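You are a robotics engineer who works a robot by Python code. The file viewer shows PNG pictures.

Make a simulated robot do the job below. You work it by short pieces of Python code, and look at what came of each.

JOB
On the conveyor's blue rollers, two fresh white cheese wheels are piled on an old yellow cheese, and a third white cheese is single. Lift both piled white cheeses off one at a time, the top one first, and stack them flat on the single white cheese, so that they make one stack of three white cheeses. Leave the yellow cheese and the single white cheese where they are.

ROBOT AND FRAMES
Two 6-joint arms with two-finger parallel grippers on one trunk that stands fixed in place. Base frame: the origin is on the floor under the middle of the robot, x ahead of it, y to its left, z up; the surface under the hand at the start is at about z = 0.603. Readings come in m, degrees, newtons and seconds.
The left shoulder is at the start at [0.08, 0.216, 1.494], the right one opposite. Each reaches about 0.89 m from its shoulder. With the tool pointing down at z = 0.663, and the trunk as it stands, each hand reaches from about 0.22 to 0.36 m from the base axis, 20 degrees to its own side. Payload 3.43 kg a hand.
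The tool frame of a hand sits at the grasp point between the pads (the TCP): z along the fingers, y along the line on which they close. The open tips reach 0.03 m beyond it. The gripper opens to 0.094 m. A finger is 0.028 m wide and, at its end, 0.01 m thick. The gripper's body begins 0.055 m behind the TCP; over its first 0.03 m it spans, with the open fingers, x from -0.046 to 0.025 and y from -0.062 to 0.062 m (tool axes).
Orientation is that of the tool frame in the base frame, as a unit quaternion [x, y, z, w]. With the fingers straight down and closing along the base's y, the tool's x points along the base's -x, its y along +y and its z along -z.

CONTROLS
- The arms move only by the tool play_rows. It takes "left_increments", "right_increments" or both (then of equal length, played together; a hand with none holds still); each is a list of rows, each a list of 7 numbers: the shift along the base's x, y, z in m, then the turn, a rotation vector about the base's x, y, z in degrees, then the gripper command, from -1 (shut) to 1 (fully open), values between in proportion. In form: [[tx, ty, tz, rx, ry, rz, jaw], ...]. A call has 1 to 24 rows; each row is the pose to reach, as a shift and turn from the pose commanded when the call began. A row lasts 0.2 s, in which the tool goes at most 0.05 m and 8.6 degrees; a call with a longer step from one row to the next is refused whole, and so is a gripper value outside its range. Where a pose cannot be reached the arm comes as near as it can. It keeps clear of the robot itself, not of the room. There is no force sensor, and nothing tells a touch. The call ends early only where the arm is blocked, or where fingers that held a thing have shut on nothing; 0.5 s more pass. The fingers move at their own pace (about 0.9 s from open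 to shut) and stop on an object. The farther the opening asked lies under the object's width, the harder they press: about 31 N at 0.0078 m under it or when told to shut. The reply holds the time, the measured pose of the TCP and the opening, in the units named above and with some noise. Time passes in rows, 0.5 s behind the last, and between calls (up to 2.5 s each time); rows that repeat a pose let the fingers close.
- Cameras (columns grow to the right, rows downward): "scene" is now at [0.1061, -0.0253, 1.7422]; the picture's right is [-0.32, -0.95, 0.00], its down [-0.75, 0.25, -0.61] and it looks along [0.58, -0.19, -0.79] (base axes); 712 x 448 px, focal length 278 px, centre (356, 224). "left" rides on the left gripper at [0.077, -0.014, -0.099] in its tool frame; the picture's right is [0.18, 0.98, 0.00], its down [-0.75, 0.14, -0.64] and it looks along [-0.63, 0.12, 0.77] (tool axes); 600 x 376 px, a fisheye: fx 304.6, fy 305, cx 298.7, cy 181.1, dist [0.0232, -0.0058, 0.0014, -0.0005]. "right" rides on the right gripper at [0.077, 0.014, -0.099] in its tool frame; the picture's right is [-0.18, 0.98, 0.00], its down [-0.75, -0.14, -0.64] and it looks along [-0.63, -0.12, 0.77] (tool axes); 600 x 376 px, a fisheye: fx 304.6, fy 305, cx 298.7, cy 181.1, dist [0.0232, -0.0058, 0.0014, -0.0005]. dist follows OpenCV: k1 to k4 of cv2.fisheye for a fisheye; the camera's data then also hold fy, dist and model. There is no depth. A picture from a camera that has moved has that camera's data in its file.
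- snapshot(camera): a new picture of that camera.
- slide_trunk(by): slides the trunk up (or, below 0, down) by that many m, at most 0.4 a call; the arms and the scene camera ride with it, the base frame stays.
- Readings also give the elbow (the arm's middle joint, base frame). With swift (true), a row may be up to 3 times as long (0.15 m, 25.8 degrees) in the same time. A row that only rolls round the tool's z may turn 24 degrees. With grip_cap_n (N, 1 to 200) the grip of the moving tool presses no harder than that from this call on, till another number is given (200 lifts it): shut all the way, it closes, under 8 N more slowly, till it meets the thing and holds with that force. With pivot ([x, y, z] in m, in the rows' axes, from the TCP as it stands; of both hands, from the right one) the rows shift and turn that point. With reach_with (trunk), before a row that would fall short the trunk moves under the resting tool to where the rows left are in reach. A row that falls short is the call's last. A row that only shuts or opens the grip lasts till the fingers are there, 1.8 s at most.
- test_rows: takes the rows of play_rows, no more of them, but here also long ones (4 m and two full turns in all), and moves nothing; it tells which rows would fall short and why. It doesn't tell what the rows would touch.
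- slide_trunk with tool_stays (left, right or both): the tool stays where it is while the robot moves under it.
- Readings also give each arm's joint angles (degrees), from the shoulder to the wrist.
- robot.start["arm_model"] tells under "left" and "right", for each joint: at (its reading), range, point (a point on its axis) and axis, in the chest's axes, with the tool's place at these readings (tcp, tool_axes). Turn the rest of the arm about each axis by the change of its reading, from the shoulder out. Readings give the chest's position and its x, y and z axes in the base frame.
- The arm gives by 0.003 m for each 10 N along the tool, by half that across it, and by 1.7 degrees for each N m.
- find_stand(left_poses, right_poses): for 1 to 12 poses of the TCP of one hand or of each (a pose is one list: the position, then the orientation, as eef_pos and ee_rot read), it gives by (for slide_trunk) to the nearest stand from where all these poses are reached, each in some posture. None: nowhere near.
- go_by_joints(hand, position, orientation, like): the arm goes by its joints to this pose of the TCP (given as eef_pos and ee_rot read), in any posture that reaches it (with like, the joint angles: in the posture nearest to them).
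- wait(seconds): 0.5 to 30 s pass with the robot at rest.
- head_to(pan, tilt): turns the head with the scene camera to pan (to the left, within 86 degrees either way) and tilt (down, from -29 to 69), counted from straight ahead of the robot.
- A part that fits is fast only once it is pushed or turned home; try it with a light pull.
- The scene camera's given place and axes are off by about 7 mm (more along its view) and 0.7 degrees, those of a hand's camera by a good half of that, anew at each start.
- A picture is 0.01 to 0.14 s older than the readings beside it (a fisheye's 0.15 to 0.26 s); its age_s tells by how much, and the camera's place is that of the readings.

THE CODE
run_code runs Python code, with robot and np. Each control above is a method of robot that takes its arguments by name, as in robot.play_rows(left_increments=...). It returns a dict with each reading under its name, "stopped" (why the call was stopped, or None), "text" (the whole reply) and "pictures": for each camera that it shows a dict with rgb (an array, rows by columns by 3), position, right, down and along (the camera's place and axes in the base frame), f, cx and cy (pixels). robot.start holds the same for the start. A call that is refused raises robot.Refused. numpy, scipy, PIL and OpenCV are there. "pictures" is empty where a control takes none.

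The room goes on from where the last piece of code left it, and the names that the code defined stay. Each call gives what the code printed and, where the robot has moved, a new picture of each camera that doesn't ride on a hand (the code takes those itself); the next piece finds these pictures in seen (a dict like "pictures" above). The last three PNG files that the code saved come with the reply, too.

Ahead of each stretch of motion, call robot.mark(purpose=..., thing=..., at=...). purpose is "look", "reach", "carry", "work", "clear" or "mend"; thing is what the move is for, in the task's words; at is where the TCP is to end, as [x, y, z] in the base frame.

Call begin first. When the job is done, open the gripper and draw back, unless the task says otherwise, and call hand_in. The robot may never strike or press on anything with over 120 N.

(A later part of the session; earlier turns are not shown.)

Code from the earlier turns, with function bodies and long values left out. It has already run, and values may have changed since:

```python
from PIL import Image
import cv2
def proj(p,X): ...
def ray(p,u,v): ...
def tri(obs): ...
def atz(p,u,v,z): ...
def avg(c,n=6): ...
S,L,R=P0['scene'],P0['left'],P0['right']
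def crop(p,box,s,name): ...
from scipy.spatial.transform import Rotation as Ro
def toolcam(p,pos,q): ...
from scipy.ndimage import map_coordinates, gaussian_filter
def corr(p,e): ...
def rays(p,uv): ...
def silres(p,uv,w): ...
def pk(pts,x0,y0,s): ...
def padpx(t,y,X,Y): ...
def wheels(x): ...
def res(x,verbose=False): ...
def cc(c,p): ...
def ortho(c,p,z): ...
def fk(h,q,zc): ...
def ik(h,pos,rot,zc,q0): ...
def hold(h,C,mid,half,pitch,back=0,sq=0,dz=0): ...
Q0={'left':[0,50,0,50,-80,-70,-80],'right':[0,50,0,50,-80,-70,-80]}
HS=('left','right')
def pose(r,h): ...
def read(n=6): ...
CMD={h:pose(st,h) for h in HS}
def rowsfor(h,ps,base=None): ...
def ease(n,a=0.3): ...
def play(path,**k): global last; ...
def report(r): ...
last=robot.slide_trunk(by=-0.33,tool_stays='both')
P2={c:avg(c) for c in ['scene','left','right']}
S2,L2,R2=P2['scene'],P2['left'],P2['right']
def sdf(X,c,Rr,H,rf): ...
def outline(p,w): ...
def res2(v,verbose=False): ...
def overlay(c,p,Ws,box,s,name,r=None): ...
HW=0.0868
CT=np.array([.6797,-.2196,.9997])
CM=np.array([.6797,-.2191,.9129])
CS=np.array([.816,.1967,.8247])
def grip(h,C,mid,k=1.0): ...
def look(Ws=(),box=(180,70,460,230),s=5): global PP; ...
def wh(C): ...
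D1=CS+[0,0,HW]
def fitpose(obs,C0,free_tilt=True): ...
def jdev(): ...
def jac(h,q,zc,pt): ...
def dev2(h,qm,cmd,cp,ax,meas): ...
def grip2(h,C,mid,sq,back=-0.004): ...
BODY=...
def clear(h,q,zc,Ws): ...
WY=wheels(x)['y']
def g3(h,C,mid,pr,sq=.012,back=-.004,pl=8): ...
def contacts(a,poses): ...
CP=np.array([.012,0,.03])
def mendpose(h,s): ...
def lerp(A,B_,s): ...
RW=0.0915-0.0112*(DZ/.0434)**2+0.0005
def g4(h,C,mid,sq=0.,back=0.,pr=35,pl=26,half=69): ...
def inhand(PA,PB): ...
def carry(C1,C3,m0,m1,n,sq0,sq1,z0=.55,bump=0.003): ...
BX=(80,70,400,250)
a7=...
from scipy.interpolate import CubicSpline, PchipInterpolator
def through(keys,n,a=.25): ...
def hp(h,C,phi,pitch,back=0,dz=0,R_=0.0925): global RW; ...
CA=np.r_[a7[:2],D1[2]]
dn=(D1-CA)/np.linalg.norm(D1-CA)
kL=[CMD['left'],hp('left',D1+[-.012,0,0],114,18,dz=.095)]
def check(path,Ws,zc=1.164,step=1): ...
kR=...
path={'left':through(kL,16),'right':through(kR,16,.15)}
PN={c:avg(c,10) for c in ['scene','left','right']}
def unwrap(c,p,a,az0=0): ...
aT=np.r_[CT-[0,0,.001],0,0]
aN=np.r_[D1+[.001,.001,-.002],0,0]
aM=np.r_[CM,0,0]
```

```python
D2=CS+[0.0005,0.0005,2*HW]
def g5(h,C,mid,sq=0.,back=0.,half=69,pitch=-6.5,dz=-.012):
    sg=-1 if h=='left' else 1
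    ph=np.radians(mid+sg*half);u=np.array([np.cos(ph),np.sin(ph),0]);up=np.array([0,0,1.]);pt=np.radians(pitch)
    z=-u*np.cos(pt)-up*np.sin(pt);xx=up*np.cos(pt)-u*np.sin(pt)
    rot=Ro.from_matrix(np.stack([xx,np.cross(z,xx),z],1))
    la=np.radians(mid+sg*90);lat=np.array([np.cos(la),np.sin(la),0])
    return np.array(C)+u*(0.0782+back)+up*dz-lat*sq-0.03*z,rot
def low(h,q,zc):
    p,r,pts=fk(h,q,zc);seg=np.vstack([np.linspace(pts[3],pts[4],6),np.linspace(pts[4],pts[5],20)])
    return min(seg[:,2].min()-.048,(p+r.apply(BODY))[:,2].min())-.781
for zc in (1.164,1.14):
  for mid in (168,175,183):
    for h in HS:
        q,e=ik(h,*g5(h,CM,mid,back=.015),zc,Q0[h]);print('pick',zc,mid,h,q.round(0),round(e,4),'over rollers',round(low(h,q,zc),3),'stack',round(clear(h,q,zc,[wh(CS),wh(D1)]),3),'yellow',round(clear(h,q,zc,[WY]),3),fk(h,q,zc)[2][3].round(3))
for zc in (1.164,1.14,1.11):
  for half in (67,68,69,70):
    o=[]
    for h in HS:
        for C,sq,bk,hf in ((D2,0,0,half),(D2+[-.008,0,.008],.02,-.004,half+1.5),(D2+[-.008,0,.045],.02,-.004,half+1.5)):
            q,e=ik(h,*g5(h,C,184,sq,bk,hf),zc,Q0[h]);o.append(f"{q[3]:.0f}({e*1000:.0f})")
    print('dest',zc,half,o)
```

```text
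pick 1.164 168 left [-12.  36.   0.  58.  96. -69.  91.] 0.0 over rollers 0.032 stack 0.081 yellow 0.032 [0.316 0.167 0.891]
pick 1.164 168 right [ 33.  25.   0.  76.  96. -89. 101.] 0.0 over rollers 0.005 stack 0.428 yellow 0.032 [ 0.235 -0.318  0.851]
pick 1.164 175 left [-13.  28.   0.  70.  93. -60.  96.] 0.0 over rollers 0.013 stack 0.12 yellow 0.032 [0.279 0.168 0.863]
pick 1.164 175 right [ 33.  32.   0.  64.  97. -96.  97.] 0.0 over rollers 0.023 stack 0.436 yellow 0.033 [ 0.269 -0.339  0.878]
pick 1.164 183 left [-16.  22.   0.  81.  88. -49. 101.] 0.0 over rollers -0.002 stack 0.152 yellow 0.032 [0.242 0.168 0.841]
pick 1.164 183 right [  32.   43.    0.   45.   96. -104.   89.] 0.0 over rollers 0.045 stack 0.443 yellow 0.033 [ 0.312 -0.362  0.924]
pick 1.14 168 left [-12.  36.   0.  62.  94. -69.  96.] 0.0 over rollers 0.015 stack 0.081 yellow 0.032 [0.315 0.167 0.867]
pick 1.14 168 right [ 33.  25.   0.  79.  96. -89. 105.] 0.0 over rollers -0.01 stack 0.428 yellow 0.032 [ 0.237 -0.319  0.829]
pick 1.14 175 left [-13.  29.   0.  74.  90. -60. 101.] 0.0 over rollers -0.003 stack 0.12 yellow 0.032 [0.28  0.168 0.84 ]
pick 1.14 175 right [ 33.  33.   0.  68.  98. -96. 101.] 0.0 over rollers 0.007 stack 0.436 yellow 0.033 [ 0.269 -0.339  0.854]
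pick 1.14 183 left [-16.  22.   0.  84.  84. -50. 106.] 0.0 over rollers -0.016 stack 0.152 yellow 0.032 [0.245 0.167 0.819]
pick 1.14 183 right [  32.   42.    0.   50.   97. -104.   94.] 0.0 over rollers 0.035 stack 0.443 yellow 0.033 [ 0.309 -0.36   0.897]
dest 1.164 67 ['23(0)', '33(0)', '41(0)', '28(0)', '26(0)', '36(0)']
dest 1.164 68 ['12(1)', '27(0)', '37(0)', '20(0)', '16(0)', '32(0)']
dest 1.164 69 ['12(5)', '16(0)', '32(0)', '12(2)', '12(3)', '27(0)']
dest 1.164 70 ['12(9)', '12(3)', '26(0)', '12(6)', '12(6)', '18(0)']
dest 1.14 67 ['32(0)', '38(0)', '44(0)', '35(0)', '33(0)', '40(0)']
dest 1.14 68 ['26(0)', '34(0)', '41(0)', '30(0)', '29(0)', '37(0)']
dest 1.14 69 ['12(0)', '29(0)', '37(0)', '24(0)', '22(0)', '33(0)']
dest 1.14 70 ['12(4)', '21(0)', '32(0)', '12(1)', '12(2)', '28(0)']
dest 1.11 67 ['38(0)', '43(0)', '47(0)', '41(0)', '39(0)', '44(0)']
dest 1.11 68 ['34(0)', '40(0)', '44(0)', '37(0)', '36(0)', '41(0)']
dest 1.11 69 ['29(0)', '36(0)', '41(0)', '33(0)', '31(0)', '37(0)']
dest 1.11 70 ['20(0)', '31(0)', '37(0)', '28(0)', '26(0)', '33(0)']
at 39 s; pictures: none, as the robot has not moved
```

```python
for a,b,c in [((280,347.5),(251,313),None),((300,307),(283,261),None),((388.5,305.5),(425,258.5),None)]:
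    print(tri([(cc('scene',S),*a),(cc('scene',S2),*b)]))
PT=-4.5;DZ5=-.011;MID=173
def g6(h,C,mid,k=0.,back=0.,pitch=PT,sq=.018): return g5(h,C,mid,sq*k,back-.004*min(k,1),68+1.2*min(max(k,0),1),pitch,DZ5)
def up(z): return np.array([0,0,z])
kR=[CMD['right'],hp('right',D1+[-.008,-.03,0],248,32,dz=.06),hp('right',D1*.7+CM*.3,246,26,dz=.108),hp('right',D1*.35+CM*.65,244,18,dz=.112),g6('right',CM+up(.092),MID,back=0,pitch=10),g6('right',CM+up(.05),MID,back=.03,pitch=2),g6('right',CM+up(.004),MID,back=.018)]
kL=[CMD['left'],hp('left',D1+[-.02,-.025,0],113,17,dz=.108),hp('left',D1*.7+CM*.3+[-.01,0,0],111,14,dz=.112),hp('left',D1*.35+CM*.65,108,10,dz=.108),g6('left',CM+up(.07),MID,back=.06,pitch=5),g6('left',CM+up(.03),MID,back=.035,pitch=0),g6('left',CM+up(.004),MID,back=.018)]
path={'left':through(kL,24,.2),'right':through(kR,24,.15)}
check(path,[wh(D1),wh(CM),WY])
for h in HS:
    print(np.linalg.norm(np.diff([p for p,r in path[h]],axis=0),axis=1).max())
    q,e=ik(h,*g6(h,CM,MID),1.164,Q0[h]);print(low(h,q,1.164),fk(h,q,1.164)[2][3:6].round(3))
print([round(float(np.linalg.norm(a[0]-b[0])),2) for a,b in zip(path['left'],path['right'])])
```

```text
(array([0.4154, 0.1275, 0.7483]), [array([-0.5,  0.5]), array([ 0.7, -0.6])])
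(array([0.5306, 0.0309, 0.7528]), [array([ 0.3, -0.1]), array([-0.4,  0.2])])
(array([ 0.346 , -0.2402,  0.9422]), [array([6.5, 5.5]), array([-9.9, -7.5])])
left [0.758 0.299 1.005] [ 24.  62.   0.  42.  72. -94. 104.] 0.0 [0.038, 0.393, 0.405] elbow [0.39 0.35 1.03]
left [0.758 0.296 1.007] [ 23.  62.   0.  43.  73. -94. 104.] 0.0 [0.038, 0.391, 0.403] elbow [0.39 0.35 1.02]
left [0.756 0.288 1.012] [ 23.  61.   0.  46.  73. -94. 106.] 0.0 [0.039, 0.384, 0.398] elbow [0.39 0.35 1.02]
left [0.752 0.274 1.017] [ 22.  59.   0.  50.  74. -94. 108.] 0.0 [0.04, 0.371, 0.387] elbow [0.39 0.34 1.01]
left [0.746 0.254 1.018] [ 20.  56.   0.  55.  74. -94. 111.] 0.0 [0.042, 0.35, 0.368] elbow [0.38 0.33 0.99]
left [0.739 0.228 1.019] [ 18.  53.   0.  61.  74. -93. 114.] 0.0 [0.043, 0.325, 0.345] elbow [0.38 0.31 0.98]
left [0.731 0.201 1.02 ] [ 16.  51.   0.  66.  75. -92. 117.] 0.0 [0.042, 0.298, 0.32] elbow [0.37 0.3  0.96]
left [0.724 0.173 1.019] [ 14.  48.   0.  70.  75. -91. 119.] 0.0 [0.034, 0.271, 0.295] elbow [0.37 0.29 0.95]
left [0.718 0.145 1.019] [ 12.  46.   0.  74.  74. -89. 121.] 0.0 [0.032, 0.243, 0.27] elbow [0.36 0.27 0.94]
left [0.713 0.114 1.018] [  9.  44.   0.  76.  74. -87. 122.] 0.0 [0.03, 0.213, 0.245] elbow [0.36 0.26 0.93]
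left [0.707 0.084 1.017] [  6.  43.   0.  79.  73. -85. 124.] 0.0 [0.028, 0.184, 0.22] elbow [0.35 0.24 0.92]
left [0.7   0.055 1.015] [  3.  42.   0.  80.  73. -83. 124.] 0.0 [0.033, 0.157, 0.198] elbow [0.35 0.23 0.92]
left [0.692 0.029 1.014] [  1.  40.   0.  82.  72. -81. 125.] 0.0 [0.042, 0.134, 0.179] elbow [0.34 0.22 0.91]
left [0.678 0.005 1.009] [ -2.  38.   0.  85.  72. -79. 126.] 0.0 [0.054, 0.113, 0.162] elbow [0.33 0.21 0.9 ]
left [ 0.66  -0.018  1.   ] [ -4.  35.   0.  88.  72. -77. 126.] 0.0 [0.074, 0.096, 0.146] elbow [0.32 0.2  0.89]
left [ 0.644 -0.039  0.988] [ -6.  32.   0.  90.  72. -75. 125.] 0.0 [0.095, 0.082, 0.131] elbow [0.3  0.19 0.88]
left [ 0.636 -0.055  0.976] [ -8.  30.   0.  89.  73. -73. 123.] 0.0 [0.104, 0.071, 0.116] elbow [0.29 0.18 0.87]
left [ 0.638 -0.066  0.961] [ -9.  29.   0.  87.  75. -70. 119.] 0.0 [0.107, 0.054, 0.098] elbow [0.29 0.18 0.87]
left [ 0.641 -0.075  0.943] [-10.  29.   0.  83.  79. -67. 114.] 0.0 [0.112, 0.04, 0.079] elbow [0.28 0.18 0.86]
left [ 0.643 -0.084  0.926] [-11.  29.   0.  79.  82. -65. 109.] 0.0 [0.105, 0.031, 0.062] elbow [0.28 0.18 0.86]
left [ 0.645 -0.091  0.914] [-12.  29.   0.  75.  86. -63. 104.] 0.0 [0.105, 0.025, 0.049] elbow [0.28 0.17 0.86]
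left [ 0.647 -0.095  0.907] [-12.  29.   0.  73.  88. -62. 101.] 0.0 [0.108, 0.022, 0.042] elbow [0.28 0.17 0.87]
left [ 0.647 -0.097  0.904] [-13.  29.   0.  72.  89. -62. 100.] 0.0 [0.109, 0.021, 0.038] elbow [0.28 0.17 0.87]
left [ 0.647 -0.097  0.904] [-13.  29.   0.  72.  89. -62. 100.] 0.0 [0.109, 0.02, 0.038] elbow [0.28 0.17 0.87]
right [0.774 0.099 0.919] [-14.  60.   0.  41.  45. -68. 121.] 0.0 [0.015, 0.054, 0.122] elbow [ 0.4  -0.13  1.01]
right [0.773 0.095 0.929] [-14.  60.   0.  43.  45. -70. 122.] 0.0 [0.016, 0.056, 0.125] elbow [ 0.4  -0.14  1.01]
right [0.772 0.086 0.948] [-13.  59.   0.  47.  46. -73. 124.] 0.0 [0.024, 0.058, 0.129] elbow [ 0.4  -0.14  1.01]
right [0.768 0.071 0.969] [-11.  58.   0.  53.  46. -76. 126.] 0.0 [0.041, 0.059, 0.131] elbow [ 0.4  -0.15  1.  ]
right [0.763 0.053 0.986] [-10.  56.   0.  58.  48. -79. 128.] 0.0 [0.064, 0.058, 0.13] elbow [ 0.4  -0.16  0.99]
right [0.754 0.03  1.002] [ -8.  54.   0.  65.  49. -82. 130.] 0.0 [0.089, 0.056, 0.127] elbow [ 0.39 -0.17  0.98]
right [0.743 0.003 1.015] [ -5.  52.   0.  71.  51. -85. 132.] 0.0 [0.119, 0.055, 0.124] elbow [ 0.39 -0.19  0.97]
right [ 0.731 -0.026  1.022] [ -2.  49.   0.  77.  54. -87. 133.] 0.0 [0.148, 0.053, 0.122] elbow [ 0.38 -0.2   0.96]
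right [ 0.721 -0.054  1.023] [  1.  47.   0.  81.  57. -88. 133.] 0.0 [0.175, 0.053, 0.12] elbow [ 0.37 -0.22  0.94]
right [ 0.71  -0.085  1.023] [  4.  45.   0.  84.  60. -89. 133.] 0.0 [0.205, 0.046, 0.122] elbow [ 0.36 -0.24  0.93]
right [ 0.698 -0.117  1.023] [  8.  43.   0.  86.  63. -91. 132.] 0.0 [0.237, 0.044, 0.127] elbow [ 0.35 -0.25  0.92]
right [ 0.687 -0.149  1.023] [ 12.  41.   0.  88.  66. -92. 132.] 0.0 [0.268, 0.041, 0.128] elbow [ 0.34 -0.27  0.92]
right [ 0.676 -0.181  1.022] [ 15.  40.   0.  90.  70. -93. 131.] 0.0 [0.299, 0.039, 0.125] elbow [ 0.33 -0.28  0.91]
right [ 0.664 -0.215  1.02 ] [ 19.  39.   0.  90.  73. -94. 129.] 0.0 [0.333, 0.034, 0.121] elbow [ 0.32 -0.3   0.9 ]
right [ 0.652 -0.25   1.015] [ 24.  38.   0.  90.  76. -96. 128.] 0.0 [0.367, 0.038, 0.119] elbow [ 0.31 -0.32  0.9 ]
right [ 0.64  -0.282  1.009] [ 27.  37.   0.  89.  79. -97. 126.] 0.0 [0.399, 0.033, 0.12] elbow [ 0.3  -0.33  0.9 ]
right [ 0.63  -0.307  1.002] [ 31.  36.   0.  88.  82. -97. 124.] 0.0 [0.424, 0.032, 0.115] elbow [ 0.29 -0.34  0.89]
right [ 0.622 -0.323  0.991] [ 33.  35.   0.  86.  85. -97. 121.] 0.0 [0.44, 0.034, 0.108] elbow [ 0.28 -0.34  0.89]
right [ 0.615 -0.336  0.972] [ 34.  33.   0.  84.  88. -97. 116.] 0.0 [0.453, 0.037, 0.096] elbow [ 0.27 -0.34  0.88]
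right [ 0.613 -0.34   0.951] [ 35.  31.   0.  80.  91. -96. 112.] 0.0 [0.449, 0.033, 0.08] elbow [ 0.26 -0.34  0.87]
right [ 0.614 -0.338  0.93 ] [ 35.  30.   0.  77.  93. -95. 107.] 0.0 [0.443, 0.027, 0.063] elbow [ 0.26 -0.34  0.87]
right [ 0.616 -0.334  0.913] [ 34.  30.   0.  73.  94. -94. 103.] 0.0 [0.438, 0.023, 0.048] elbow [ 0.25 -0.33  0.87]
right [ 0.618 -0.33   0.905] [ 34.  29.   0.  72.  95. -94. 101.] 0.0 [0.435, 0.021, 0.039] elbow [ 0.25 -0.33  0.87]
right [ 0.619 -0.329  0.904] [ 34.  29.   0.  71.  95. -94. 101.] 0.0 [0.435, 0.02, 0.038] elbow [ 0.25 -0.33  0.87]
0.030875978407137145
0.021277127104400773 [[0.289 0.162 0.871]
 [0.392 0.136 0.85 ]
 [0.599 0.083 0.883]]
0.03745251577712335
0.017251306784441645 [[ 0.257 -0.325  0.865]
 [ 0.347 -0.381  0.846]
 [ 0.528 -0.492  0.883]]
[0.22, 0.22, 0.21, 0.21, 0.2, 0.2, 0.2, 0.2, 0.2, 0.2, 0.2, 0.21, 0.21, 0.22, 0.23, 0.24, 0.25, 0.26, 0.26, 0.26, 0.25, 0.24, 0.23, 0.23]
at 39 s; pictures: none, as the robot has not moved
```

```python
robot.mark(purpose='reach',thing='second white cheese, on the yellow cheese',at=g6('right',CM,MID)[0].round(4).tolist())
r=play(path)
BP=(180,90,460,290)
look([wh(CM),WY,wh(D1),wh(CS)],BP,5)
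```

```text
time_s: 44.2
left_eef_pos: [0.6466, -0.0949, 0.9036]
left_ee_rot: [0.541, -0.413, 0.581, 0.447]
left_opening: 0.094
left_joint angles: [-12.5, 28.8, 0.0, 72.1, 89.2, -62.2, 100.2]
left_elbow: [0.2818, 0.1719, 0.8638]
right_eef_pos: [0.6168, -0.3297, 0.9043]
right_ee_rot: [0.585, 0.343, 0.633, -0.374]
right_opening: 0.094
right_joint angles: [33.8, 28.9, 0.0, 71.9, 95.4, -93.8, 101.4]
right_elbow: [0.2526, -0.3311, 0.8643]
left joints allow a turn about the tool's z of: [270.0, -70.0]
right joints allow a turn about the tool's z of: [70.0, -270.0]
trunk travel left (down, up): [-0.495, 0.345]
chest position: [-0.0001, 0.0001, 1.1641]
chest axes: [[1.0, 0.0, -0.0003], [0.0, 1.0, 0.0001], [0.0003, -0.0001, 1.0]]
head pan, tilt: [-18.5, 52.5]
stopped None
left dev base mm [-0.5  2.4  0.1] tool mm [ 0.2 -0.2 -2.4] rot tool [ 0.07 -0.25 -0.21]
right dev base mm [-1.8 -0.3  0.8] tool mm [ 0.8 -1.4 -1.1] rot tool [-0.04  0.13  0.19]
at 44 s; pictures: scene, s.png, left.png, right.png
```

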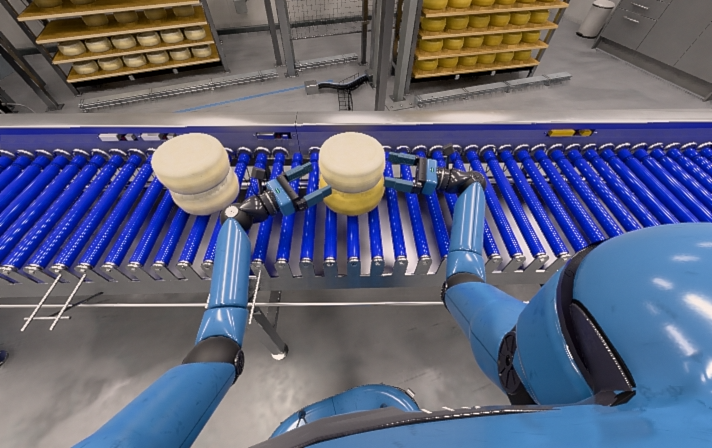

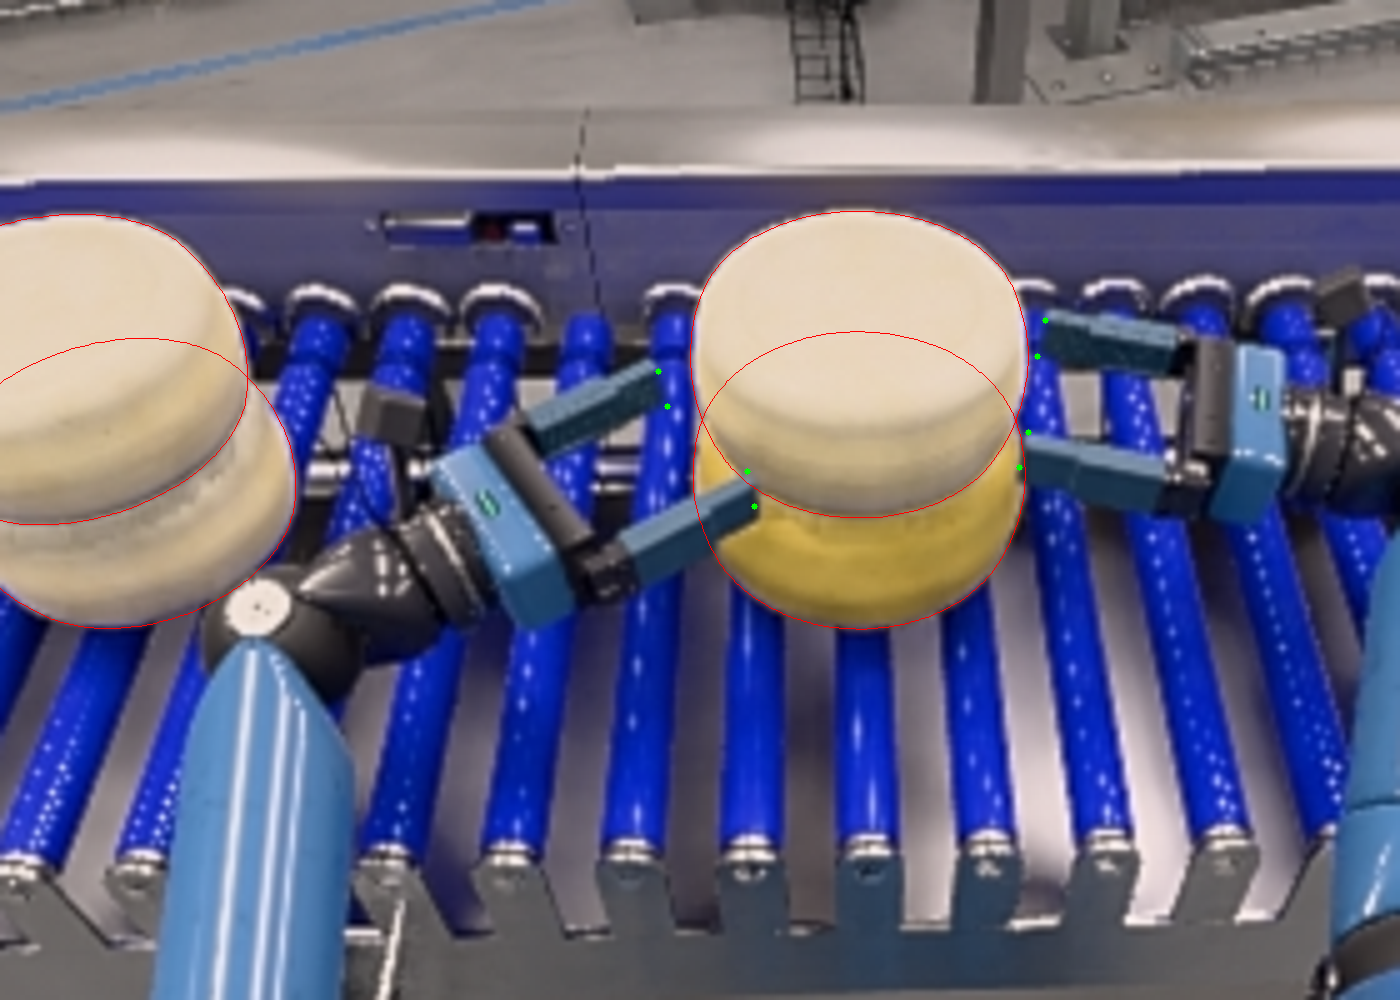

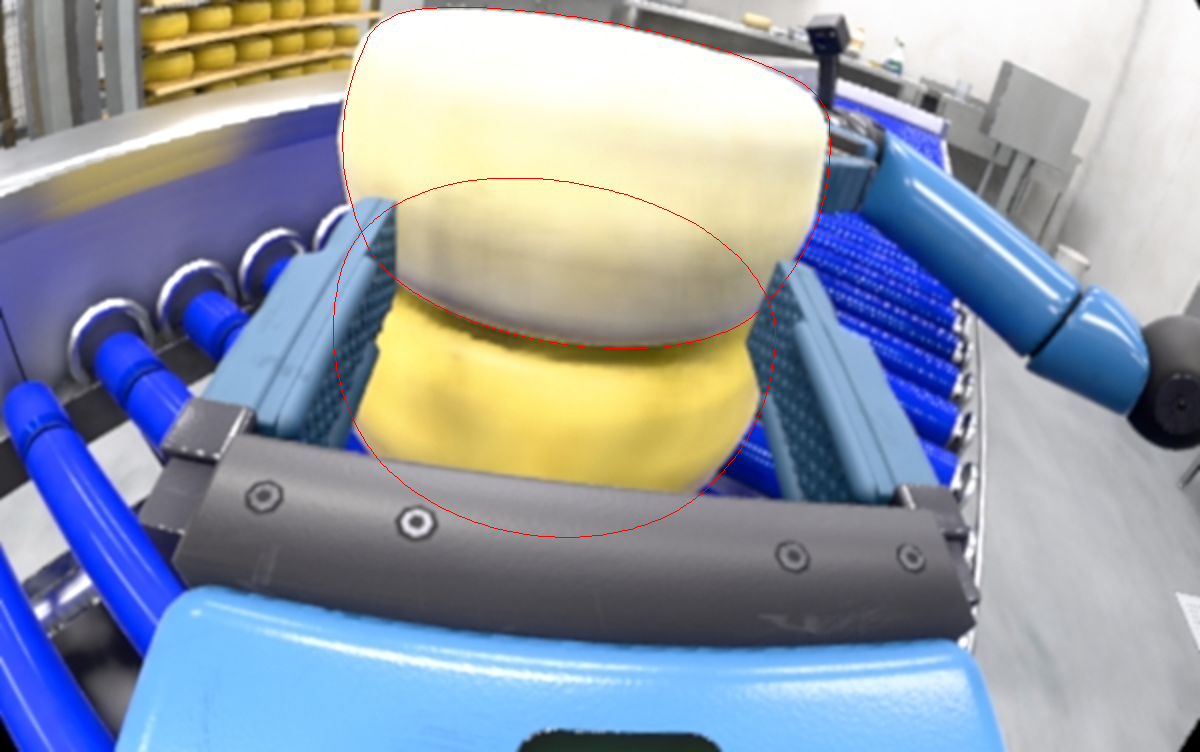

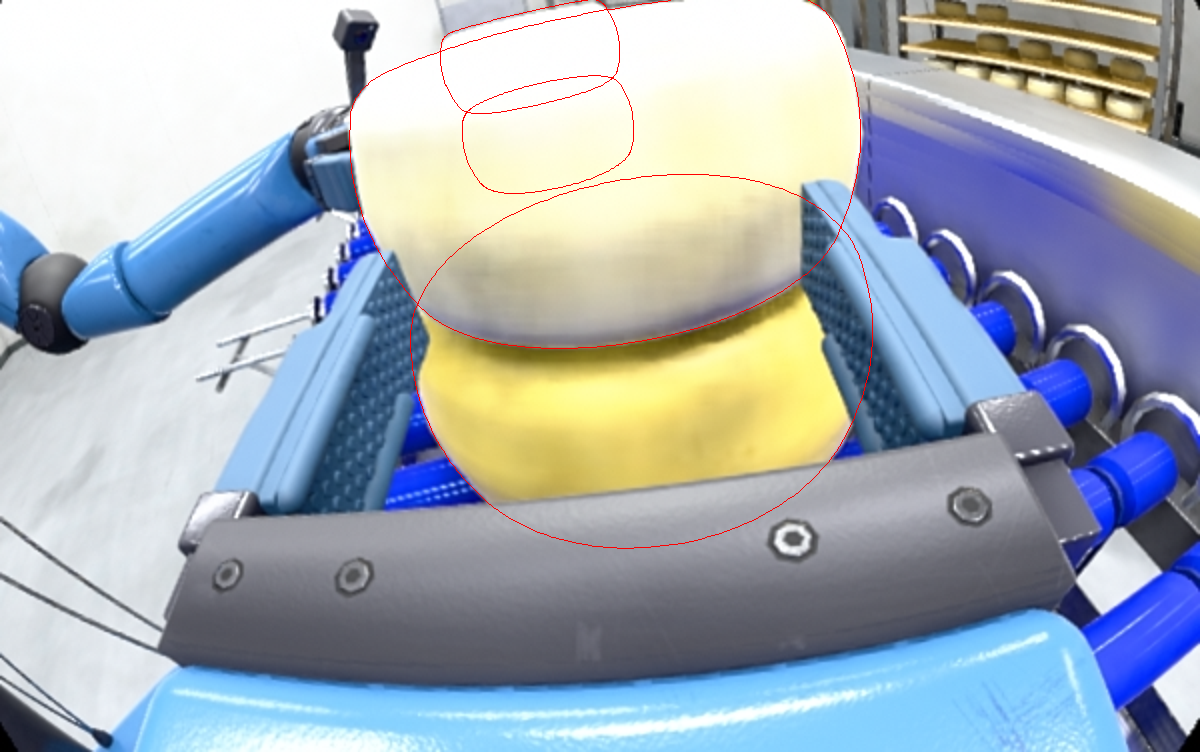

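```python
CMD['left']=(CMD['left'][0]+[-.0007,.0014,0],CMD['left'][1]);CMD['right']=(CMD['right'][0]+[-.0012,-.0003,.0002],CMD['right'][1])
path={}
for h in HS:
    ps=[g6(h,CM+up(dz),MID,back=b) for b,dz in((.013,.002),(.006,0),(.001,0))]
    ps+=[g6(h,CM,MID,k) for k in np.linspace(.13,1,6)]
    ps+=[g6(h,CM+np.array([-.004,0,.036])*s,MID,1) for s in ease(6,.4)]
    path[h]=ps
robot.mark(purpose='reach',thing='second white cheese, on the yellow cheese',at=g6('right',CM,MID)[0].round(4).tolist())
r=play({h:path[h][:9] for h in HS})
PG={c:avg(c,4) for c in HS}
if r and not r['stopped']:
    robot.mark(purpose='carry',thing='second white cheese',at=g6('right',D2,184)[0].round(4).tolist())
    r=play({h:path[h][9:] for h in HS})
E1=CM+np.array([-.004,0,.036])
look([wh(E1+[.008,-.001,-.009]),WY],BP,5)
inhand(PG,PP)
```

```text
time_s: 46.4
left_eef_pos: [0.6557, -0.1168, 0.8994]
left_ee_rot: [0.543, -0.415, 0.582, 0.442]
left_opening: 0.0941
left_joint angles: [-14.4, 31.3, 0.0, 67.4, 89.3, -60.1, 97.8]
left_elbow: [0.293, 0.1634, 0.8747]
right_eef_pos: [0.6287, -0.3137, 0.9007]
right_ee_rot: [0.592, 0.343, 0.631, -0.365]
right_opening: 0.0941
right_joint angles: [31.6, 28.5, 0.0, 72.5, 93.8, -90.8, 101.1]
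right_elbow: [0.2555, -0.321, 0.8654]
left joints allow a turn about the tool's z of: [260.0, -70.0]
right joints allow a turn about the tool's z of: [70.0, -270.0]
trunk travel left (down, up): [-0.495, 0.345]
chest position: [-0.0005, -0.0004, 1.1649]
chest axes: [[1.0, 0.0002, 0.0007], [-0.0002, 1.0, 0.0001], [-0.0007, -0.0001, 1.0]]
head pan, tilt: [-18.5, 52.5]
stopped None
left dev base mm [ 3.  19.1 -0.1] tool mm [  1.3  -7.5 -17.7] rot tool [ 1.59 -0.66  0.29]
right dev base mm [ -4.6 -20.4   1.2] tool mm [  2.7   5.4 -20. ] rot tool [-2.06 -0.87 -0.19]
time_s: 48.1
left_eef_pos: [0.6565, -0.116, 0.9257]
left_ee_rot: [0.556, -0.413, 0.57, 0.441]
left_opening: 0.0941
left_joint angles: [-14.5, 31.1, 0.0, 73.8, 84.2, -60.3, 106.8]
left_elbow: [0.2906, 0.1613, 0.8752]
right_eef_pos: [0.6288, -0.3137, 0.9321]
right_ee_rot: [0.599, 0.341, 0.626, -0.363]
right_opening: 0.0941
right_joint angles: [31.6, 28.7, 0.0, 78.5, 93.2, -90.5, 107.6]
right_elbow: [0.2563, -0.3244, 0.8644]
left joints allow a turn about the tool's z of: [270.0, -60.0]
right joints allow a turn about the tool's z of: [60.0, -280.0]
trunk travel left (down, up): [-0.495, 0.345]
chest position: [0.0027, -0.0012, 1.164]
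chest axes: [[1.0, 0.0, -0.0029], [0.0, 1.0, 0.001], [0.0029, -0.001, 1.0]]
head pan, tilt: [-18.5, 52.5]
stopped None
left dev base mm [ 7.8 19.9 -9.8] tool mm [ -8.4 -12.3 -18.1] rot tool [ 1.88 -2.21 -1.01]
right dev base mm [ -0.5 -20.4  -3.4] tool mm [ -2.    9.  -18.5] rot tool [-2.44 -1.7   0.3 ]
left [(-2, 2, 0.94), (-3, 3, 0.91), (0, 2, 0.96)]
right [(0, 0, 0.96), (-1, -2, 0.92), (0, -1, 0.89)]
at 48 s; pictures: scene, s.png, left.png, right.png
```

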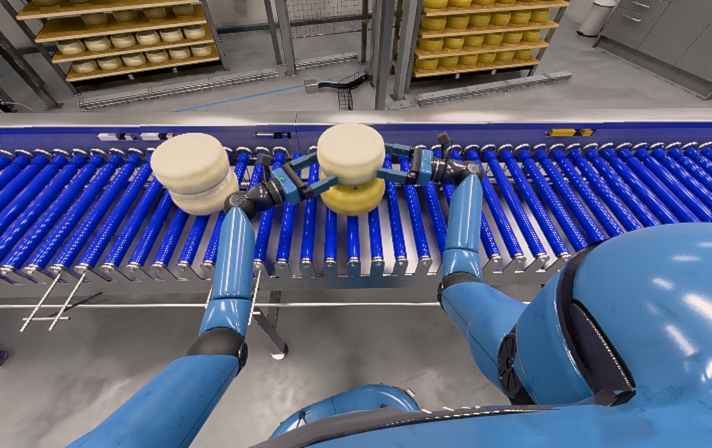

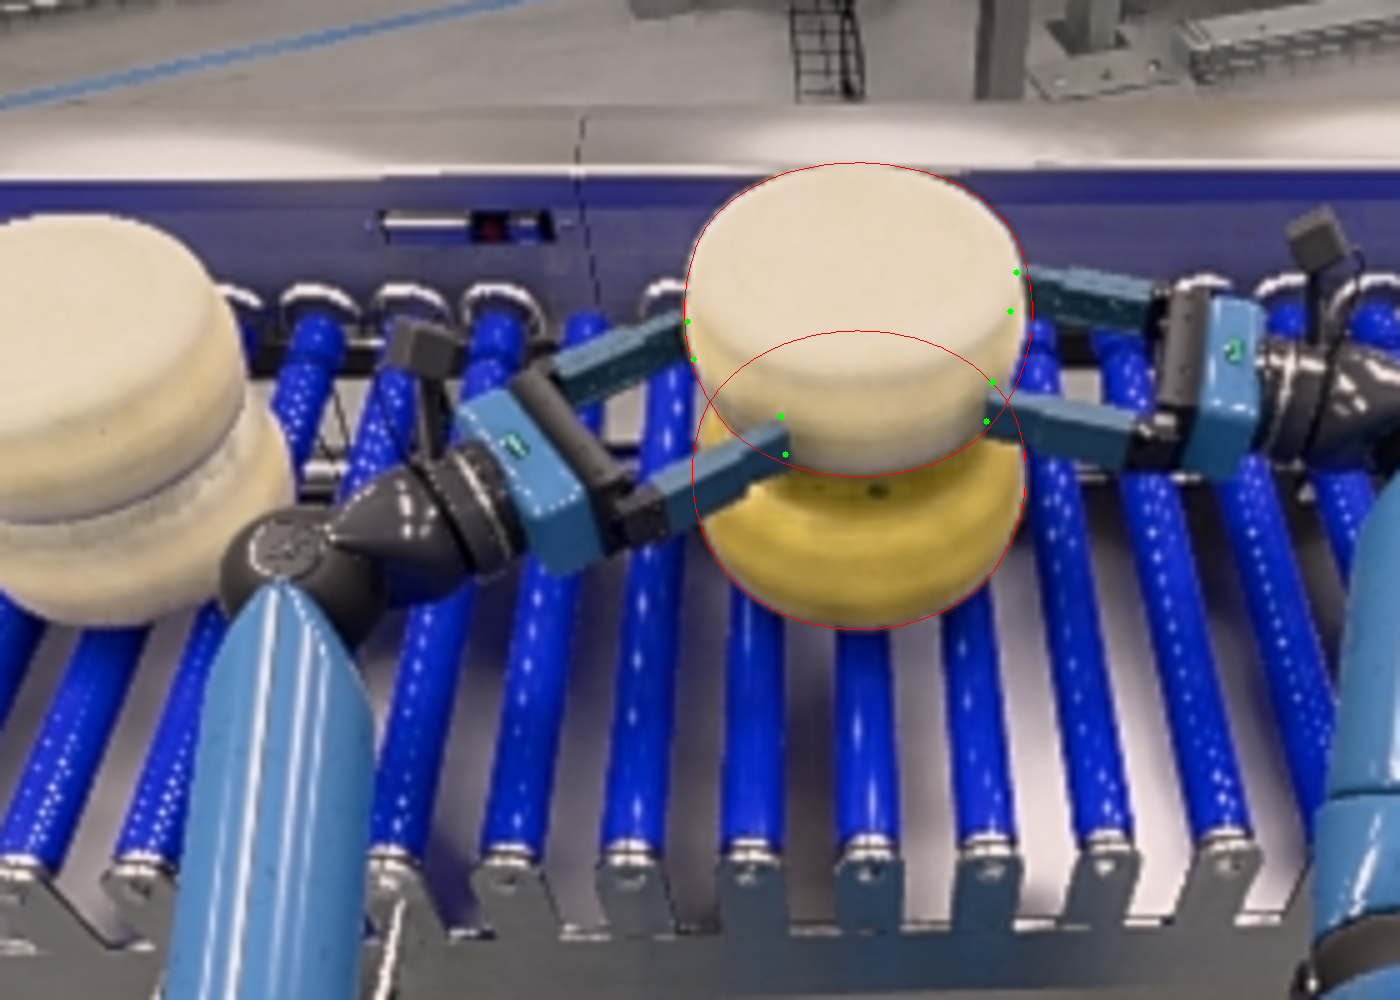

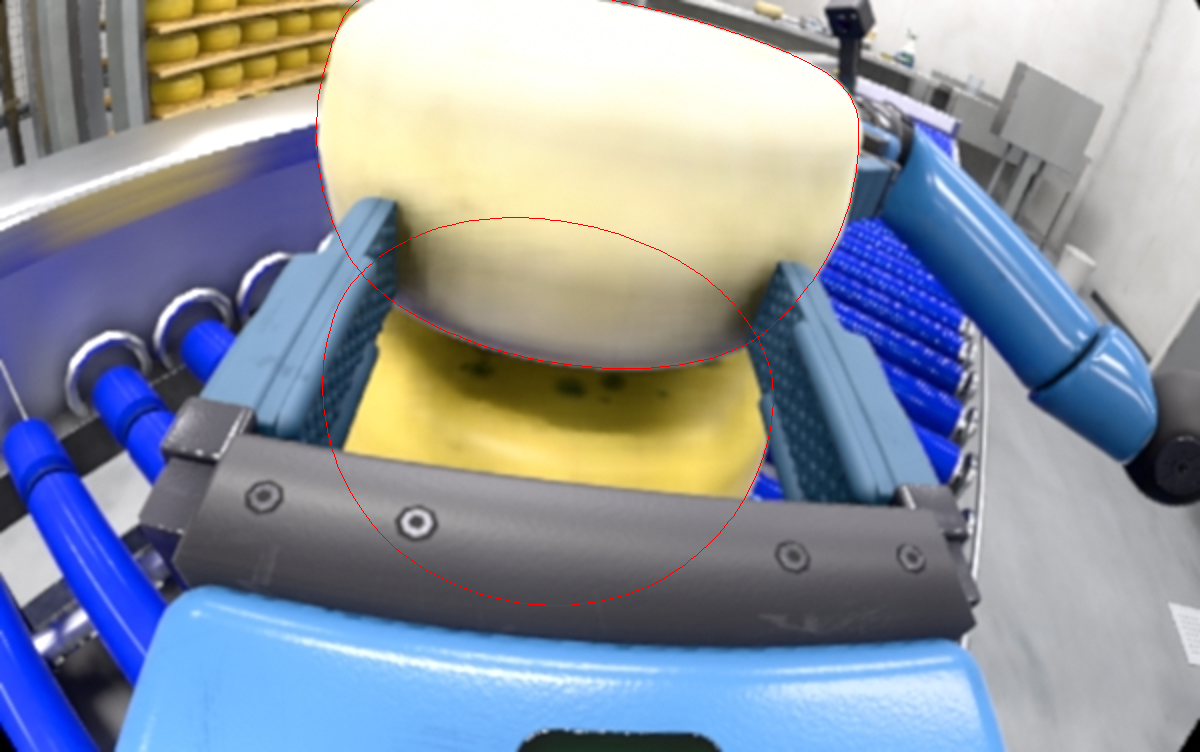

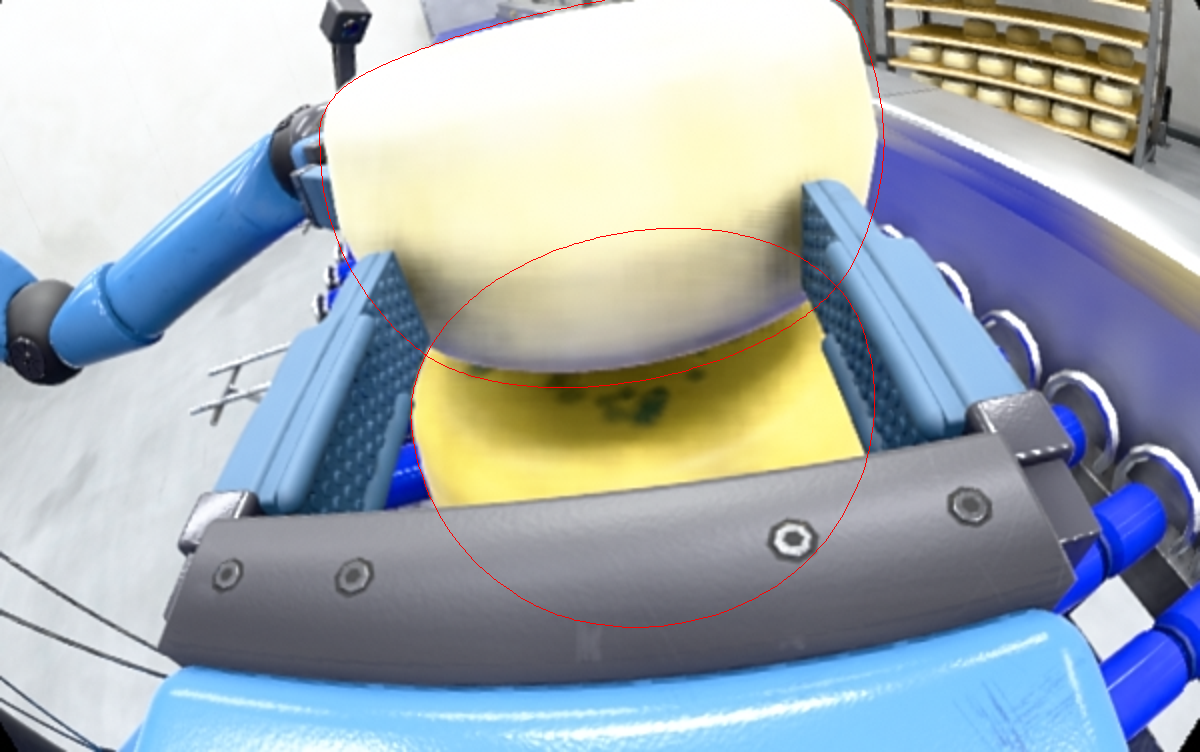

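```python
E3=np.r_[D2[:2]-[.008,0],D2[2]+.036]
zf=PchipInterpolator([0,.08,.25,.42,.6,.8,1],[E1[2],E1[2]+.035,1.035,1.060,1.064,1.058,E3[2]])
def cs(h,s):
    C=E1+(E3-E1)*s;C[2]=zf(s);return g6(h,C,MID+(184-MID)*s,1,sq=.018+.005*s)
leg1={h:[cs(h,.5*s**1.25) for s in ease(20,.25)] for h in HS}
leg2={h:[cs(h,.5+.5*s) for s in ease(20,.25)] for h in HS}
def sag(path): return {h:[(p+[.005,.02 if h=='left' else -.02,-.012],r) for p,r in path[h]] for h in HS}
check(sag({h:leg1[h]+leg2[h] for h in HS}),[wh(D1),wh(CS),WY],step=2)
print(robot.test_rows(**{h+'_increments':rowsfor(h,(leg1[h]+leg2[h])[1::2]+[g6(h,E3-up(.028),184,1,sq=.023),g6(h,D2,184,0)]) for h in HS})['text'])
```

```text
left [ 0.654 -0.115  0.925] [-14.  32.   0.  70.  88. -62. 102.] 0.0 [0.103, 0.122, 0.048] elbow [0.3  0.16 0.88]
left [ 0.657 -0.104  0.937] [-13.  32.   0.  72.  88. -63. 104.] 0.0 [0.097, 0.119, 0.061] elbow [0.3  0.17 0.88]
left [ 0.663 -0.083  0.959] [-11.  33.   0.  75.  86. -64. 108.] 0.0 [0.09, 0.118, 0.086] elbow [0.3  0.17 0.88]
left [ 0.67  -0.058  0.981] [ -8.  34.   0.  77.  86. -67. 111.] 0.0 [0.083, 0.113, 0.112] elbow [0.31 0.18 0.88]
left [ 0.678 -0.03   1.001] [ -5.  35.   0.  79.  85. -69. 114.] 0.0 [0.064, 0.107, 0.14] elbow [0.32 0.19 0.89]
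left [ 0.687 -0.001  1.016] [ -2.  37.   0.  79.  86. -71. 116.] 0.0 [0.045, 0.106, 0.167] elbow [0.33 0.21 0.9 ]
left [0.696 0.03  1.029] [  1.  38.   0.  79.  86. -73. 117.] 0.0 [0.032, 0.11, 0.194] elbow [0.33 0.22 0.9 ]
left [0.705 0.061 1.035] [  4.  40.   0.  77.  87. -75. 116.] 0.0 [0.028, 0.113, 0.218] elbow [0.34 0.23 0.91]
left [0.711 0.083 1.037] [  6.  41.   0.  75.  88. -76. 116.] 0.0 [0.028, 0.115, 0.234] elbow [0.34 0.24 0.92]
left [0.712 0.087 1.037] [  6.  41.   0.  75.  88. -76. 116.] 0.0 [0.028, 0.115, 0.237] elbow [0.34 0.25 0.92]
left [0.713 0.09  1.037] [  7.  41.   0.  74.  89. -77. 115.] 0.0 [0.028, 0.115, 0.24] elbow [0.35 0.25 0.92]
left [0.718 0.108 1.038] [  8.  42.   0.  73.  89. -78. 115.] 0.0 [0.03, 0.116, 0.253] elbow [0.35 0.26 0.92]
left [0.726 0.134 1.039] [ 11.  44.   0.  69.  90. -79. 113.] 0.0 [0.031, 0.117, 0.273] elbow [0.35 0.27 0.93]
left [0.734 0.161 1.037] [ 13.  46.   0.  65.  91. -81. 111.] 0.0 [0.031, 0.117, 0.294] elbow [0.36 0.28 0.94]
left [0.742 0.188 1.035] [ 15.  48.   0.  61.  92. -82. 109.] 0.0 [0.03, 0.117, 0.316] elbow [0.36 0.29 0.95]
left [0.75  0.215 1.032] [ 18.  51.   0.  55.  93. -84. 106.] 0.0 [0.033, 0.115, 0.338] elbow [0.37 0.31 0.96]
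left [0.758 0.242 1.026] [ 20.  54.   0.  48.  94. -85. 101.] 0.0 [0.043, 0.115, 0.359] elbow [0.38 0.32 0.98]
left [0.765 0.268 1.017] [ 22.  58.   0.  37.  94. -87.  96.] 0.0 [0.05, 0.117, 0.38] elbow [0.38 0.34 1.01]
left [0.77  0.286 1.01 ] [ 23.  63.   0.  27.  95. -88.  89.] 0.0 [0.045, 0.119, 0.394] elbow [0.39 0.35 1.03]
left [0.771 0.289 1.009] [ 23.  65.   0.  23.  95. -88.  88.] 0.0 [0.045, 0.119, 0.396] elbow [0.4  0.35 1.04]
right [ 0.635 -0.312  0.925] [ 31.  31.   0.  72.  95. -92. 103.] 0.0 [0.411, 0.426, 0.046] elbow [ 0.27 -0.33  0.87]
right [ 0.639 -0.301  0.937] [ 30.  31.   0.  74.  95. -91. 105.] 0.0 [0.401, 0.416, 0.057] elbow [ 0.27 -0.33  0.87]
right [ 0.646 -0.28   0.959] [ 27.  32.   0.  77.  94. -89. 109.] 0.0 [0.385, 0.398, 0.057] elbow [ 0.28 -0.32  0.88]
right [ 0.655 -0.254  0.981] [ 25.  33.   0.  80.  94. -87. 112.] 0.0 [0.363, 0.379, 0.064] elbow [ 0.29 -0.31  0.88]
right [ 0.665 -0.226  1.001] [ 21.  34.   0.  81.  92. -84. 115.] 0.0 [0.337, 0.358, 0.081] elbow [ 0.3  -0.3   0.88]
right [ 0.676 -0.197  1.016] [ 18.  35.   0.  82.  91. -82. 117.] 0.0 [0.309, 0.336, 0.093] elbow [ 0.31 -0.29  0.89]
right [ 0.687 -0.165  1.029] [ 15.  37.   0.  82.  90. -80. 118.] 0.0 [0.28, 0.313, 0.105] elbow [ 0.32 -0.28  0.9 ]
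right [ 0.699 -0.133  1.035] [ 11.  38.   0.  80.  88. -77. 118.] 0.0 [0.25, 0.288, 0.094] elbow [ 0.33 -0.26  0.9 ]
right [ 0.707 -0.111  1.037] [  9.  39.   0.  79.  88. -76. 117.] 0.0 [0.23, 0.271, 0.087] elbow [ 0.33 -0.25  0.91]
right [ 0.708 -0.107  1.037] [  8.  39.   0.  78.  88. -76. 117.] 0.0 [0.226, 0.268, 0.086] elbow [ 0.34 -0.25  0.91]
right [ 0.709 -0.103  1.037] [  8.  39.   0.  78.  87. -75. 117.] 0.0 [0.223, 0.265, 0.085] elbow [ 0.34 -0.25  0.91]
right [ 0.716 -0.086  1.038] [  6.  40.   0.  76.  87. -74. 117.] 0.0 [0.206, 0.251, 0.08] elbow [ 0.34 -0.24  0.91]
right [ 0.725 -0.058  1.039] [  3.  42.   0.  73.  86. -72. 115.] 0.0 [0.181, 0.231, 0.075] elbow [ 0.35 -0.23  0.92]
right [ 0.735 -0.031  1.037] [  1.  44.   0.  69.  86. -70. 113.] 0.0 [0.156, 0.211, 0.072] elbow [ 0.36 -0.22  0.93]
right [ 0.745 -0.003  1.035] [ -2.  46.   0.  65.  87. -68. 111.] 0.0 [0.131, 0.193, 0.071] elbow [ 0.37 -0.21  0.94]
right [0.755 0.025 1.032] [ -4.  49.   0.  59.  87. -67. 107.] 0.0 [0.106, 0.175, 0.073] elbow [ 0.38 -0.19  0.95]
right [0.765 0.052 1.026] [ -7.  52.   0.  51.  89. -65. 103.] 0.0 [0.082, 0.157, 0.075] elbow [ 0.39 -0.18  0.97]
right [0.774 0.079 1.017] [ -9.  56.   0.  42.  91. -63.  97.] 0.0 [0.059, 0.14, 0.079] elbow [ 0.4  -0.17  0.99]
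right [0.781 0.097 1.01 ] [-10.  60.   0.  32.  94. -63.  90.] 0.0 [0.047, 0.122, 0.084] elbow [ 0.41 -0.16  1.02]
right [0.782 0.1   1.009] [-11.  62.   0.  29.  95. -63.  89.] 0.0 [0.045, 0.119, 0.085] elbow [ 0.41 -0.15  1.02]
every row is in reach
at 48 s; pictures: scene
```

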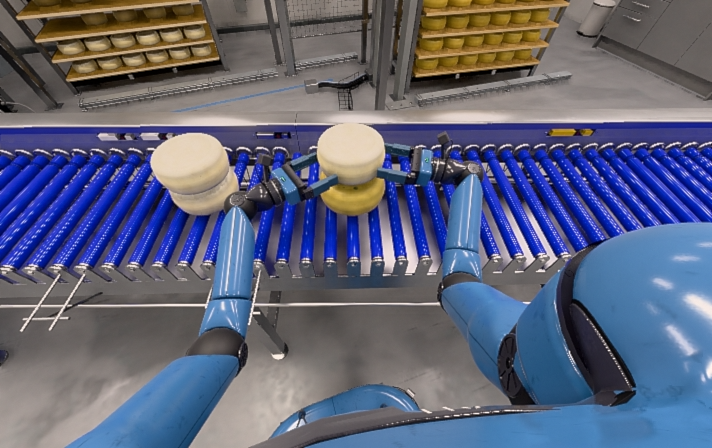

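```python
PA=PP
r=play(leg1)
Cn=(E1+E3)/2;Cn[2]=zf(.5)
look([wh(Cn+[.008,0,-.008]),wh(D1),wh(CS)],(100,50,420,230),5)
inhand(PA,PP)
for h in HS: dev2(h,last[h+'_joint angles'],CMD[h],np.array(last['chest position']),last['chest axes'],pose(last,h)[0])
```

```text
time_s: 52.2
left_eef_pos: [0.7123, 0.087, 1.0396]
left_ee_rot: [0.573, -0.384, 0.597, 0.41]
left_opening: 0.0941
left_joint angles: [6.5, 40.0, 0.0, 79.0, 85.0, -75.5, 119.8]
left_elbow: [0.3417, 0.2462, 0.9105]
right_eef_pos: [0.7058, -0.1094, 1.0426]
right_ee_rot: [0.583, 0.367, 0.606, -0.397]
right_opening: 0.0941
right_joint angles: [8.4, 38.2, 0.0, 82.8, 84.3, -74.8, 122.1]
right_elbow: [0.3318, -0.2536, 0.9015]
left joints allow a turn about the tool's z of: [290.0, -50.0]
right joints allow a turn about the tool's z of: [50.0, -290.0]
trunk travel left (down, up): [-0.495, 0.345]
chest position: [0.0036, 0.0002, 1.1636]
chest axes: [[1.0, 0.0, -0.0035], [0.0, 1.0, -0.0001], [0.0035, 0.0001, 1.0]]
head pan, tilt: [-18.5, 52.5]
stopped None
left dev base mm [ 5.1 20.2 -9.7] tool mm [ -8.3 -11.5 -18.1] rot tool [ 2.4  -1.69 -0.5 ]
right dev base mm [  2.7 -22.6  -6.7] tool mm [ -5.1  11.1 -20.4] rot tool [-2.29 -1.6   0.89]
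left [(-2, 0, 0.93), (-1, -1, 0.88), (-1, -1, 0.95)]
right [(-1, 1, 0.91), (1, 1, 0.91), (1, 2, 0.82)]
left comp [ 1.99 -0.5   0.    0.22 -1.73 -0.61  0.85] nocomp [ 2.   -0.86  0.    1.32 -1.86 -0.64  1.41] meas-fk mm [ 0.8 -1.4  0.6]
right comp [ 2.05 -0.39  0.    0.43 -1.39 -0.8   1.35] nocomp [ 2.1  -0.72  0.    1.47 -1.48 -0.88  1.86] meas-fk mm [ 0.2 -1.   0.3]
at 52 s; pictures: scene, s.png, left.png, right.png
```

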